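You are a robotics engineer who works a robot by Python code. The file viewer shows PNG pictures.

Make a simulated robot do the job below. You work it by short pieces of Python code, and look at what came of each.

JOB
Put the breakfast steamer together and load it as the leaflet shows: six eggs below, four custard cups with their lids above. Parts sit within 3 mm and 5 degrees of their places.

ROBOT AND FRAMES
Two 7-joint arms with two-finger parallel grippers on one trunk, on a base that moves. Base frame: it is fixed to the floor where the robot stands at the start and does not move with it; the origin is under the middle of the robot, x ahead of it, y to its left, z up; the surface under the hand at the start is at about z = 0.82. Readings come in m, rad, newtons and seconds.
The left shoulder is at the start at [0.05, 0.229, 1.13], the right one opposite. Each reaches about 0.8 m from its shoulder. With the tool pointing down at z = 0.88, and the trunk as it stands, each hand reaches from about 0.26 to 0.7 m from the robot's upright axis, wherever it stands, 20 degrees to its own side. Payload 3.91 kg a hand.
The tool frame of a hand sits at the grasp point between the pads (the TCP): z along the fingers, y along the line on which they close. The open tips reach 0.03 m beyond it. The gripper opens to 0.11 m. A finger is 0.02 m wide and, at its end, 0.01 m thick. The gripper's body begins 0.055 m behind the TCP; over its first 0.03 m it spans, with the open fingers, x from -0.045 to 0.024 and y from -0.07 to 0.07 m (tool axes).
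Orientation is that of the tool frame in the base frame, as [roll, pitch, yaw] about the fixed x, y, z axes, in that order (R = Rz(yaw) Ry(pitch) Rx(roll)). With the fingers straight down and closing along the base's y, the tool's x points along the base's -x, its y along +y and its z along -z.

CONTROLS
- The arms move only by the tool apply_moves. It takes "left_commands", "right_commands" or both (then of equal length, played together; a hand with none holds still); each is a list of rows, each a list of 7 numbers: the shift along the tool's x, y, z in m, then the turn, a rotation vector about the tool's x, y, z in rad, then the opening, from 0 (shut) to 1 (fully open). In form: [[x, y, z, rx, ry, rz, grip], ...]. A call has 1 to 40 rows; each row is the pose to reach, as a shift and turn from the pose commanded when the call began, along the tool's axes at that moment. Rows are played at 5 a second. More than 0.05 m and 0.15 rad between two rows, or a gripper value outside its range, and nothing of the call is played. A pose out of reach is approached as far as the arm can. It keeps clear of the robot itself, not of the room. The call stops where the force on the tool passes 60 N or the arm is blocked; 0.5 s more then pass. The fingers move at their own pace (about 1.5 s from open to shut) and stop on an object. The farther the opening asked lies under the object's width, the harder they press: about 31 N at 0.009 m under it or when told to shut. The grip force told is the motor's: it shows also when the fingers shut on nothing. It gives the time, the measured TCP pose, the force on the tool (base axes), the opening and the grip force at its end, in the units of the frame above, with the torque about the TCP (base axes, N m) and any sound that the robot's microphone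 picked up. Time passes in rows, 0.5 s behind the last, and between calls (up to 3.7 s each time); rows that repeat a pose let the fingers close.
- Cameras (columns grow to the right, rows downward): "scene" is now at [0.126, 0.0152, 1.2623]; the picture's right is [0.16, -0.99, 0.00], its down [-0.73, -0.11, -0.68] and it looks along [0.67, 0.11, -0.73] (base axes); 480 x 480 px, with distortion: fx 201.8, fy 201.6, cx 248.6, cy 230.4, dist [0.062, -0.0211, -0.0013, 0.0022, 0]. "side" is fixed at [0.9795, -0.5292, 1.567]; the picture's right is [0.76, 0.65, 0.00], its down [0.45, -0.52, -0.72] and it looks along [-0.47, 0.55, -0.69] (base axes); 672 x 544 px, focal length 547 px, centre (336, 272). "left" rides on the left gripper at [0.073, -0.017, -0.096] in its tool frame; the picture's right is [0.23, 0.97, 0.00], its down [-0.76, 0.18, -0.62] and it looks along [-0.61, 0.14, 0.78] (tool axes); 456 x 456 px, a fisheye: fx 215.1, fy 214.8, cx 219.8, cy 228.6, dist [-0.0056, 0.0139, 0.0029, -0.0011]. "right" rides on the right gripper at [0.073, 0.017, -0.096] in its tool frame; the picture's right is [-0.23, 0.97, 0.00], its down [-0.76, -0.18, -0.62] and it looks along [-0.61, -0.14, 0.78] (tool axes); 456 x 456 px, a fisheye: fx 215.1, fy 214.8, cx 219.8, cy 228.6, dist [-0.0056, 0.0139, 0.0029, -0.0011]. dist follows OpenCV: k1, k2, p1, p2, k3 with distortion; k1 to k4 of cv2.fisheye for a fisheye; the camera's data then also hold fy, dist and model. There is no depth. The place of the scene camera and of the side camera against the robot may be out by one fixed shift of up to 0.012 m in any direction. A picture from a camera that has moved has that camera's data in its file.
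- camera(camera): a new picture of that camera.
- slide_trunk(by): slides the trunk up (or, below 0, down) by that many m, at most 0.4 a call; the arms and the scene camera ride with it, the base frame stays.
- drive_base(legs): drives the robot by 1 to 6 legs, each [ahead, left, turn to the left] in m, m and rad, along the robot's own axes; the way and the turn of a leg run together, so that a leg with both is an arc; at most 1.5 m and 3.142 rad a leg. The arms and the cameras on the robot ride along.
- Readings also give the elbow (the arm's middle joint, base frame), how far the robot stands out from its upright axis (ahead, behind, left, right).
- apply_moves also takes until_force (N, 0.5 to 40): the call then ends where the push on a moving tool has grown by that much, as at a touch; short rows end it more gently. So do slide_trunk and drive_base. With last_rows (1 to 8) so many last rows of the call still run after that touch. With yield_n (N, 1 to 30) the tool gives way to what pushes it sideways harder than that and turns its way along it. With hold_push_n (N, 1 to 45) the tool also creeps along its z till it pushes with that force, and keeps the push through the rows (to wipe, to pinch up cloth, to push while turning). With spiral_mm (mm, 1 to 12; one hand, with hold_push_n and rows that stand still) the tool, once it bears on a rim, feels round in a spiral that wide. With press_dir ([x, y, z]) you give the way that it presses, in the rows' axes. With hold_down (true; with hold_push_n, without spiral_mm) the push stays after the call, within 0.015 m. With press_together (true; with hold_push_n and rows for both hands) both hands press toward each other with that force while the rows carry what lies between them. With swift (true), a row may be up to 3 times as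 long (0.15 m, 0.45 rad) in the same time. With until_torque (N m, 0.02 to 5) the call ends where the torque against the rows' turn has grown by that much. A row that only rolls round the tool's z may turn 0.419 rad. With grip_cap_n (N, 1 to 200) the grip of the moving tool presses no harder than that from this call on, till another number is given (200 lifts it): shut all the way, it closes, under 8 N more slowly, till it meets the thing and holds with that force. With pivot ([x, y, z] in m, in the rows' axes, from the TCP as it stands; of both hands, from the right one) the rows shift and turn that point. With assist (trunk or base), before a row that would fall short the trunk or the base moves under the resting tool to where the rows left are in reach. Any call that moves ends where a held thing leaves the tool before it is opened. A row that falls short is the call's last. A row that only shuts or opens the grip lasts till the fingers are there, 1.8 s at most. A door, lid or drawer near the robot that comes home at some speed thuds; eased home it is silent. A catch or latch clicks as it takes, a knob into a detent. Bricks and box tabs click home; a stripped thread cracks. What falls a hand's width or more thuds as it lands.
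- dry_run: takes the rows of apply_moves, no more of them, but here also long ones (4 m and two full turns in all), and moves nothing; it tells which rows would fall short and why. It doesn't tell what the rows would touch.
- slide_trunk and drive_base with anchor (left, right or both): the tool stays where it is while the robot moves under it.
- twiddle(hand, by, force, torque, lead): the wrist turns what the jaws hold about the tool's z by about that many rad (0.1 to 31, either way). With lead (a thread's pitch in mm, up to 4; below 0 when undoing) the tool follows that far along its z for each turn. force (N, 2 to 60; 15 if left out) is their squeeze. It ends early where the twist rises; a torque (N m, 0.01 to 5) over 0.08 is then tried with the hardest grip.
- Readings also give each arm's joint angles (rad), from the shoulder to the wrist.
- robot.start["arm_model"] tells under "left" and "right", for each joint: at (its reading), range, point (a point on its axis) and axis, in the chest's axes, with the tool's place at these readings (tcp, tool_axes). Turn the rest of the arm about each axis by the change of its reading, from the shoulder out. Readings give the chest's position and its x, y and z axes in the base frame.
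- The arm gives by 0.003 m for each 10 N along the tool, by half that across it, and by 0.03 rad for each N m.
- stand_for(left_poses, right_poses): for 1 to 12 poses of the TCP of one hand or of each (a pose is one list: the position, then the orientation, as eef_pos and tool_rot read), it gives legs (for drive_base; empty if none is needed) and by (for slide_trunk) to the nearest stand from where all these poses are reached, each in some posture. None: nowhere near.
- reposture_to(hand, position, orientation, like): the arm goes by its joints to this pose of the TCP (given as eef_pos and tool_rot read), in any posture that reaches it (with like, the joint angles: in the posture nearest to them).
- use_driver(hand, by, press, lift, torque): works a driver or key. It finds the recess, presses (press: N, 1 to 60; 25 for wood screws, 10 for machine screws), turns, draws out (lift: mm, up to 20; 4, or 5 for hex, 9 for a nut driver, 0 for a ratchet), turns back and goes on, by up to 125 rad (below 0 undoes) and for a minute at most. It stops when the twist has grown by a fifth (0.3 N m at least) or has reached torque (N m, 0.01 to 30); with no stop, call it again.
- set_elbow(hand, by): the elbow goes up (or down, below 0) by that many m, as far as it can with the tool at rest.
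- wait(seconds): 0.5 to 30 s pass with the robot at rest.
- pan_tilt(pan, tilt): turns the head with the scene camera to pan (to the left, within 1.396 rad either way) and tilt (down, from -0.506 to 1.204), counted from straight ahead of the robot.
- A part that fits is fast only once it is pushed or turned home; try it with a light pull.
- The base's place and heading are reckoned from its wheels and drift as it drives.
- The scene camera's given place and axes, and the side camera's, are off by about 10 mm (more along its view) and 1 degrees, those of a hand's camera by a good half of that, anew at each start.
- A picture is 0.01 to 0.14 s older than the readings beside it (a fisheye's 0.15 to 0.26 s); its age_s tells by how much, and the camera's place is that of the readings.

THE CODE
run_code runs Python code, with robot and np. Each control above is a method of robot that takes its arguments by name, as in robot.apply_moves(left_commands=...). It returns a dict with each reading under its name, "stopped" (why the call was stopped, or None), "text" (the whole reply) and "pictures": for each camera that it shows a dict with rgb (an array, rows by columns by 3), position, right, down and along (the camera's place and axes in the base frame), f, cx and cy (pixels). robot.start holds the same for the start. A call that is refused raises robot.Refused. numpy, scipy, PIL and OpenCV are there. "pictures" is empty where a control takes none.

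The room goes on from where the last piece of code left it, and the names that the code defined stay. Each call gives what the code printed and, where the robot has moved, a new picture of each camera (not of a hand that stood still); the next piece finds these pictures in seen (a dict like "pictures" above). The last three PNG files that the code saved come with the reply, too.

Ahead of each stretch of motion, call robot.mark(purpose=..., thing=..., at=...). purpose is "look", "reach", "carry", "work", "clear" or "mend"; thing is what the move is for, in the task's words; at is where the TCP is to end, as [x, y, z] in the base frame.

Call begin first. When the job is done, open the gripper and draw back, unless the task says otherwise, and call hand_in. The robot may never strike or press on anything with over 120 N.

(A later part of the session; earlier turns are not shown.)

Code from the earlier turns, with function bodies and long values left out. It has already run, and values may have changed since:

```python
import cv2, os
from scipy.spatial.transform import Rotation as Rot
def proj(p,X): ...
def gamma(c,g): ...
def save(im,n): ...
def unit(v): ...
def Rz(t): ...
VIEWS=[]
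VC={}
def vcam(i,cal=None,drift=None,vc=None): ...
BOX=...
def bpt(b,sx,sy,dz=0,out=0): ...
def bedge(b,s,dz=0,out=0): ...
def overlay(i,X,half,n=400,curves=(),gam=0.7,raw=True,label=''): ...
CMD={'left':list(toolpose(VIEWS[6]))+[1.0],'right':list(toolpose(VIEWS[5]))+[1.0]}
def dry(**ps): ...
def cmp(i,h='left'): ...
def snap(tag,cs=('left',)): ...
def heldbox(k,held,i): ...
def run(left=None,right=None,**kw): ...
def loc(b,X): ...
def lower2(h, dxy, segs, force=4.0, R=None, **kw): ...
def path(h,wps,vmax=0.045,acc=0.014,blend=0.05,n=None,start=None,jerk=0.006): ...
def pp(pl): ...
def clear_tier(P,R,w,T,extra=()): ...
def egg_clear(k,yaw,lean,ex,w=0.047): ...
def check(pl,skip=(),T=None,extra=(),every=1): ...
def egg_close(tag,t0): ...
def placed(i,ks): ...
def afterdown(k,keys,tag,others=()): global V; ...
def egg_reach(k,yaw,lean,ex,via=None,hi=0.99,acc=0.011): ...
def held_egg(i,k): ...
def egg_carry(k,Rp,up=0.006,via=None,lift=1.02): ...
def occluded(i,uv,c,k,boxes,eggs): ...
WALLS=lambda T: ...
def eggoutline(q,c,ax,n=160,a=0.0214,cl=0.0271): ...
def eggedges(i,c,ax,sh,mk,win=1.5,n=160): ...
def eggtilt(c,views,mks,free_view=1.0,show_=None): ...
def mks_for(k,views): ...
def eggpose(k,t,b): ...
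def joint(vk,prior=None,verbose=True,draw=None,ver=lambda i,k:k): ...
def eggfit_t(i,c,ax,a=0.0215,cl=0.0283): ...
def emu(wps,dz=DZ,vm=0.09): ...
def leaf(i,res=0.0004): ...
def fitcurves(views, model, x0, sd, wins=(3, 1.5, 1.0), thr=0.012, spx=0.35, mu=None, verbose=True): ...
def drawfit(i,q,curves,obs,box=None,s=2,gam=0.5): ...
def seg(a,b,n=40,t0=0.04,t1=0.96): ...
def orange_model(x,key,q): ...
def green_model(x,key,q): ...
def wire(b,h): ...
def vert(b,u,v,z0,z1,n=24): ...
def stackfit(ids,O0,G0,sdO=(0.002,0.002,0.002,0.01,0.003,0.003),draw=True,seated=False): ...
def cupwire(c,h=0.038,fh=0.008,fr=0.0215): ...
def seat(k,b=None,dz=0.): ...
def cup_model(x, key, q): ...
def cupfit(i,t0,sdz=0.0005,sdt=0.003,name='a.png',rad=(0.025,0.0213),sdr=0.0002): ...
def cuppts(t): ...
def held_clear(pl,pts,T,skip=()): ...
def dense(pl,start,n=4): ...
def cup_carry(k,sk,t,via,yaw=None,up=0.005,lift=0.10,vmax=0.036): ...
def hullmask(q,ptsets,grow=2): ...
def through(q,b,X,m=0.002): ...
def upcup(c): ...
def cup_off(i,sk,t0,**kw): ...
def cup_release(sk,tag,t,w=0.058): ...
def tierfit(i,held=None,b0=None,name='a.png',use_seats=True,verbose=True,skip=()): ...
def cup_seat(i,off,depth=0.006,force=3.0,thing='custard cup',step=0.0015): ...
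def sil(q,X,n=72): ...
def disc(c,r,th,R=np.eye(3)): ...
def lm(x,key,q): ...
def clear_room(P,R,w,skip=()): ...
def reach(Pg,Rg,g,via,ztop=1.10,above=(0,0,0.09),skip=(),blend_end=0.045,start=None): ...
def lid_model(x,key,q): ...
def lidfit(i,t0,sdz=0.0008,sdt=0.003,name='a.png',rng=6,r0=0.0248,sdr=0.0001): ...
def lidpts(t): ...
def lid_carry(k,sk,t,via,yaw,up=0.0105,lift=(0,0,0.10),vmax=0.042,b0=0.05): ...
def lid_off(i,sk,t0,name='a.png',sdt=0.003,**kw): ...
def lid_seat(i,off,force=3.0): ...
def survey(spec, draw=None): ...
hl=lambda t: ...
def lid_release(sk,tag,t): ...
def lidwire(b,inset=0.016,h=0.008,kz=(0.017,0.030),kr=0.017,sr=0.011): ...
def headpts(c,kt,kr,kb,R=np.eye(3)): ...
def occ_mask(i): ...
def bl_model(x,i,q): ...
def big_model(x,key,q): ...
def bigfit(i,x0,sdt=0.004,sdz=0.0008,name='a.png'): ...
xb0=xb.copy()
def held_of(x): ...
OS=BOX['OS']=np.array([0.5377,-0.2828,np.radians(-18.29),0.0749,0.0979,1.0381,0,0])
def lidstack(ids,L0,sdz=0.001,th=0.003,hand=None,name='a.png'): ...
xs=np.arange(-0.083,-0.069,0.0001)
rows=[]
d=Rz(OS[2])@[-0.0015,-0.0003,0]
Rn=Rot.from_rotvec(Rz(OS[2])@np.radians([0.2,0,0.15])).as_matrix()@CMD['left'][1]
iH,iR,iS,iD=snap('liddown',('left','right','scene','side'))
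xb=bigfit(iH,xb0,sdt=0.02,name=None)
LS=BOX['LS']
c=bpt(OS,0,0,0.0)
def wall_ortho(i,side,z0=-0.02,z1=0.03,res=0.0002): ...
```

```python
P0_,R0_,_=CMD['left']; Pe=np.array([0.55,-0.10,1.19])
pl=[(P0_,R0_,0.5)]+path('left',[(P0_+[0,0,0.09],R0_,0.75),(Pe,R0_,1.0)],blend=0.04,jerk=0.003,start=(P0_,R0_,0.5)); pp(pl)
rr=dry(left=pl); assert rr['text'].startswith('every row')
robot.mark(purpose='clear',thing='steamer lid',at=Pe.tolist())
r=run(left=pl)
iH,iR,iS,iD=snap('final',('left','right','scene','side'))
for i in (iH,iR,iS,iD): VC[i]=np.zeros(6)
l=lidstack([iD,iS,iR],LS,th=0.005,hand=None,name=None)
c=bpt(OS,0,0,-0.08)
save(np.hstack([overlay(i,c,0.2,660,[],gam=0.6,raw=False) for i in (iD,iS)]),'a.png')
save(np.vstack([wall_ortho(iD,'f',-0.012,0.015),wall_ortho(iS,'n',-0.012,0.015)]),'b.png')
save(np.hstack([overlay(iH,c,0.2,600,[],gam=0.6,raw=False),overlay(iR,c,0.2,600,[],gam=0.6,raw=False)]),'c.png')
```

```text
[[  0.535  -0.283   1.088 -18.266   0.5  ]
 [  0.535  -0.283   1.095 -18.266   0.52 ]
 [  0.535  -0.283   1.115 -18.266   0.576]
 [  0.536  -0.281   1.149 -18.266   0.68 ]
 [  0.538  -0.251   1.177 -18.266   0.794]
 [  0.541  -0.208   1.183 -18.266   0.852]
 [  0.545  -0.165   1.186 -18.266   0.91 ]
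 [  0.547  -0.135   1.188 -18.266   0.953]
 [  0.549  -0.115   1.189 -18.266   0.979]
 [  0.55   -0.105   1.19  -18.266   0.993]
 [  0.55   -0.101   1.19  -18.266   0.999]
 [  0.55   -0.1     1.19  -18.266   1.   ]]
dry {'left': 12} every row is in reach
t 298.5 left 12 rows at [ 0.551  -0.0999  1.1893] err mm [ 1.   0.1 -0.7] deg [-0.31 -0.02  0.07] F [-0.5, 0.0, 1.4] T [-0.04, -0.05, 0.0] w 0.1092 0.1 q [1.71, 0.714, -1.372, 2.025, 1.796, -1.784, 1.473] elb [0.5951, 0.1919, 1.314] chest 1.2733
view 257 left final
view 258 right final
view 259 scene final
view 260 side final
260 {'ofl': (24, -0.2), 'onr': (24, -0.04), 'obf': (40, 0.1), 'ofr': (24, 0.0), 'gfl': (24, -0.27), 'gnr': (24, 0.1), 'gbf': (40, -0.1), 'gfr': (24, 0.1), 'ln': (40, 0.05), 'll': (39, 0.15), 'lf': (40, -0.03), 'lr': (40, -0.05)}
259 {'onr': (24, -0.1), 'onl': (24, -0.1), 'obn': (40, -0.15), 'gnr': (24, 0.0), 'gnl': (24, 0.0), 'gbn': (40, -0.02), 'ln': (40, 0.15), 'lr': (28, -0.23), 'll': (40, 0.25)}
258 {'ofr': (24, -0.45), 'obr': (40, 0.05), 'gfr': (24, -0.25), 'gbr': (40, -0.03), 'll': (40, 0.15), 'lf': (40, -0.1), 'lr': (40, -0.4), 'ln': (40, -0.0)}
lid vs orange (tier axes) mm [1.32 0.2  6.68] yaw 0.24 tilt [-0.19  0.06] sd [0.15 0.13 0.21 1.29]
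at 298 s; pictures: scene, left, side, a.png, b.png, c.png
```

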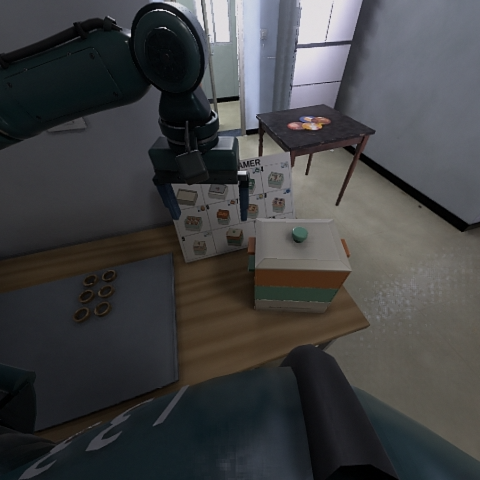

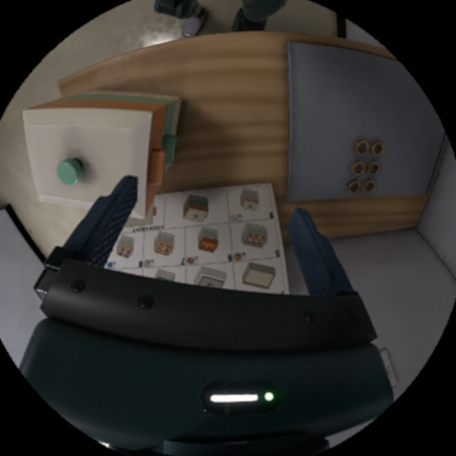

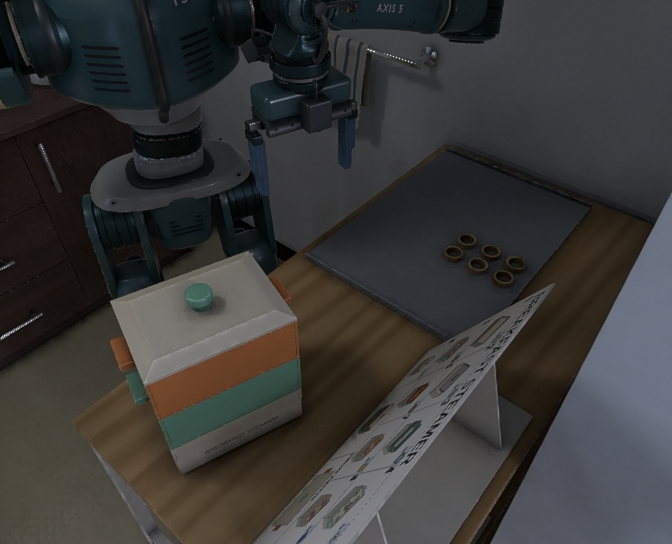

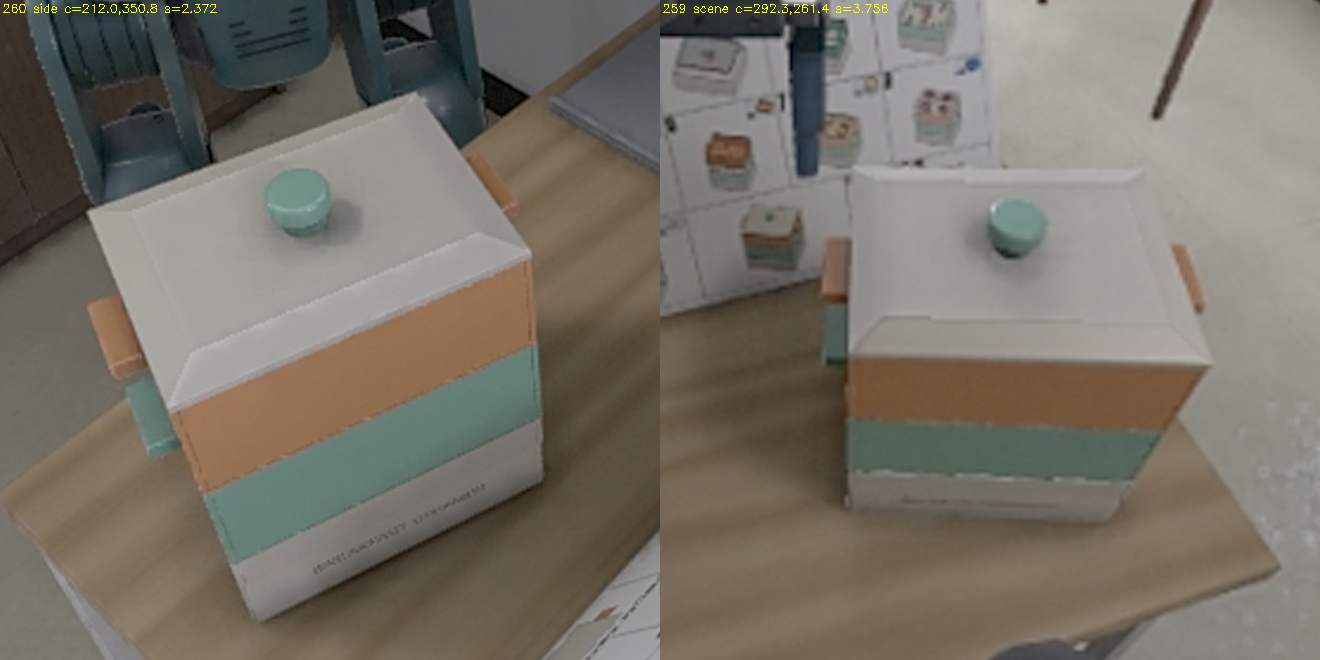

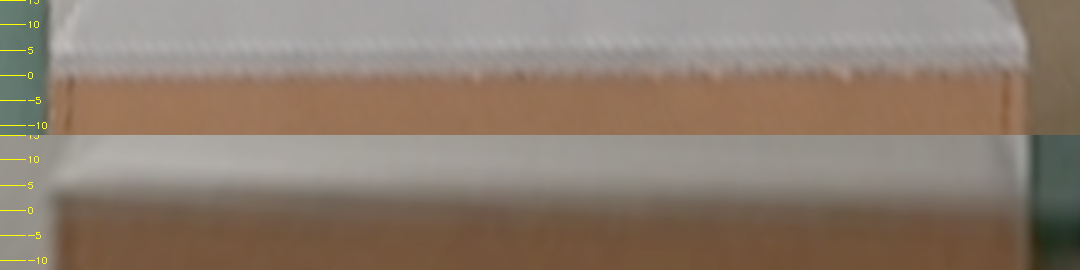

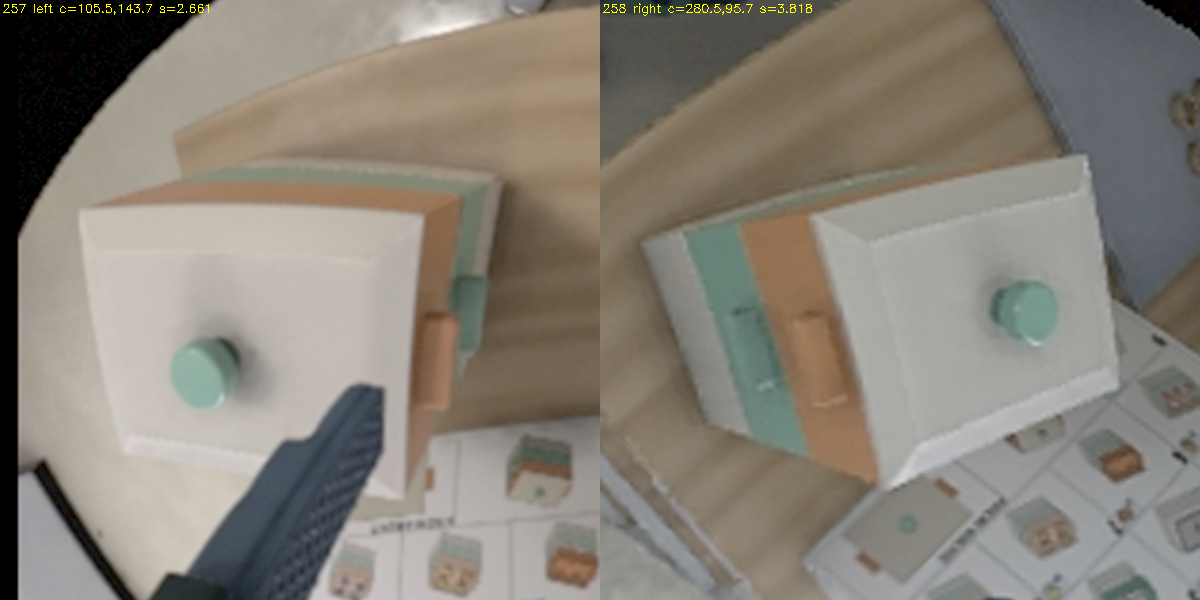

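Request:
hand_in()

```text
Handed in.
```

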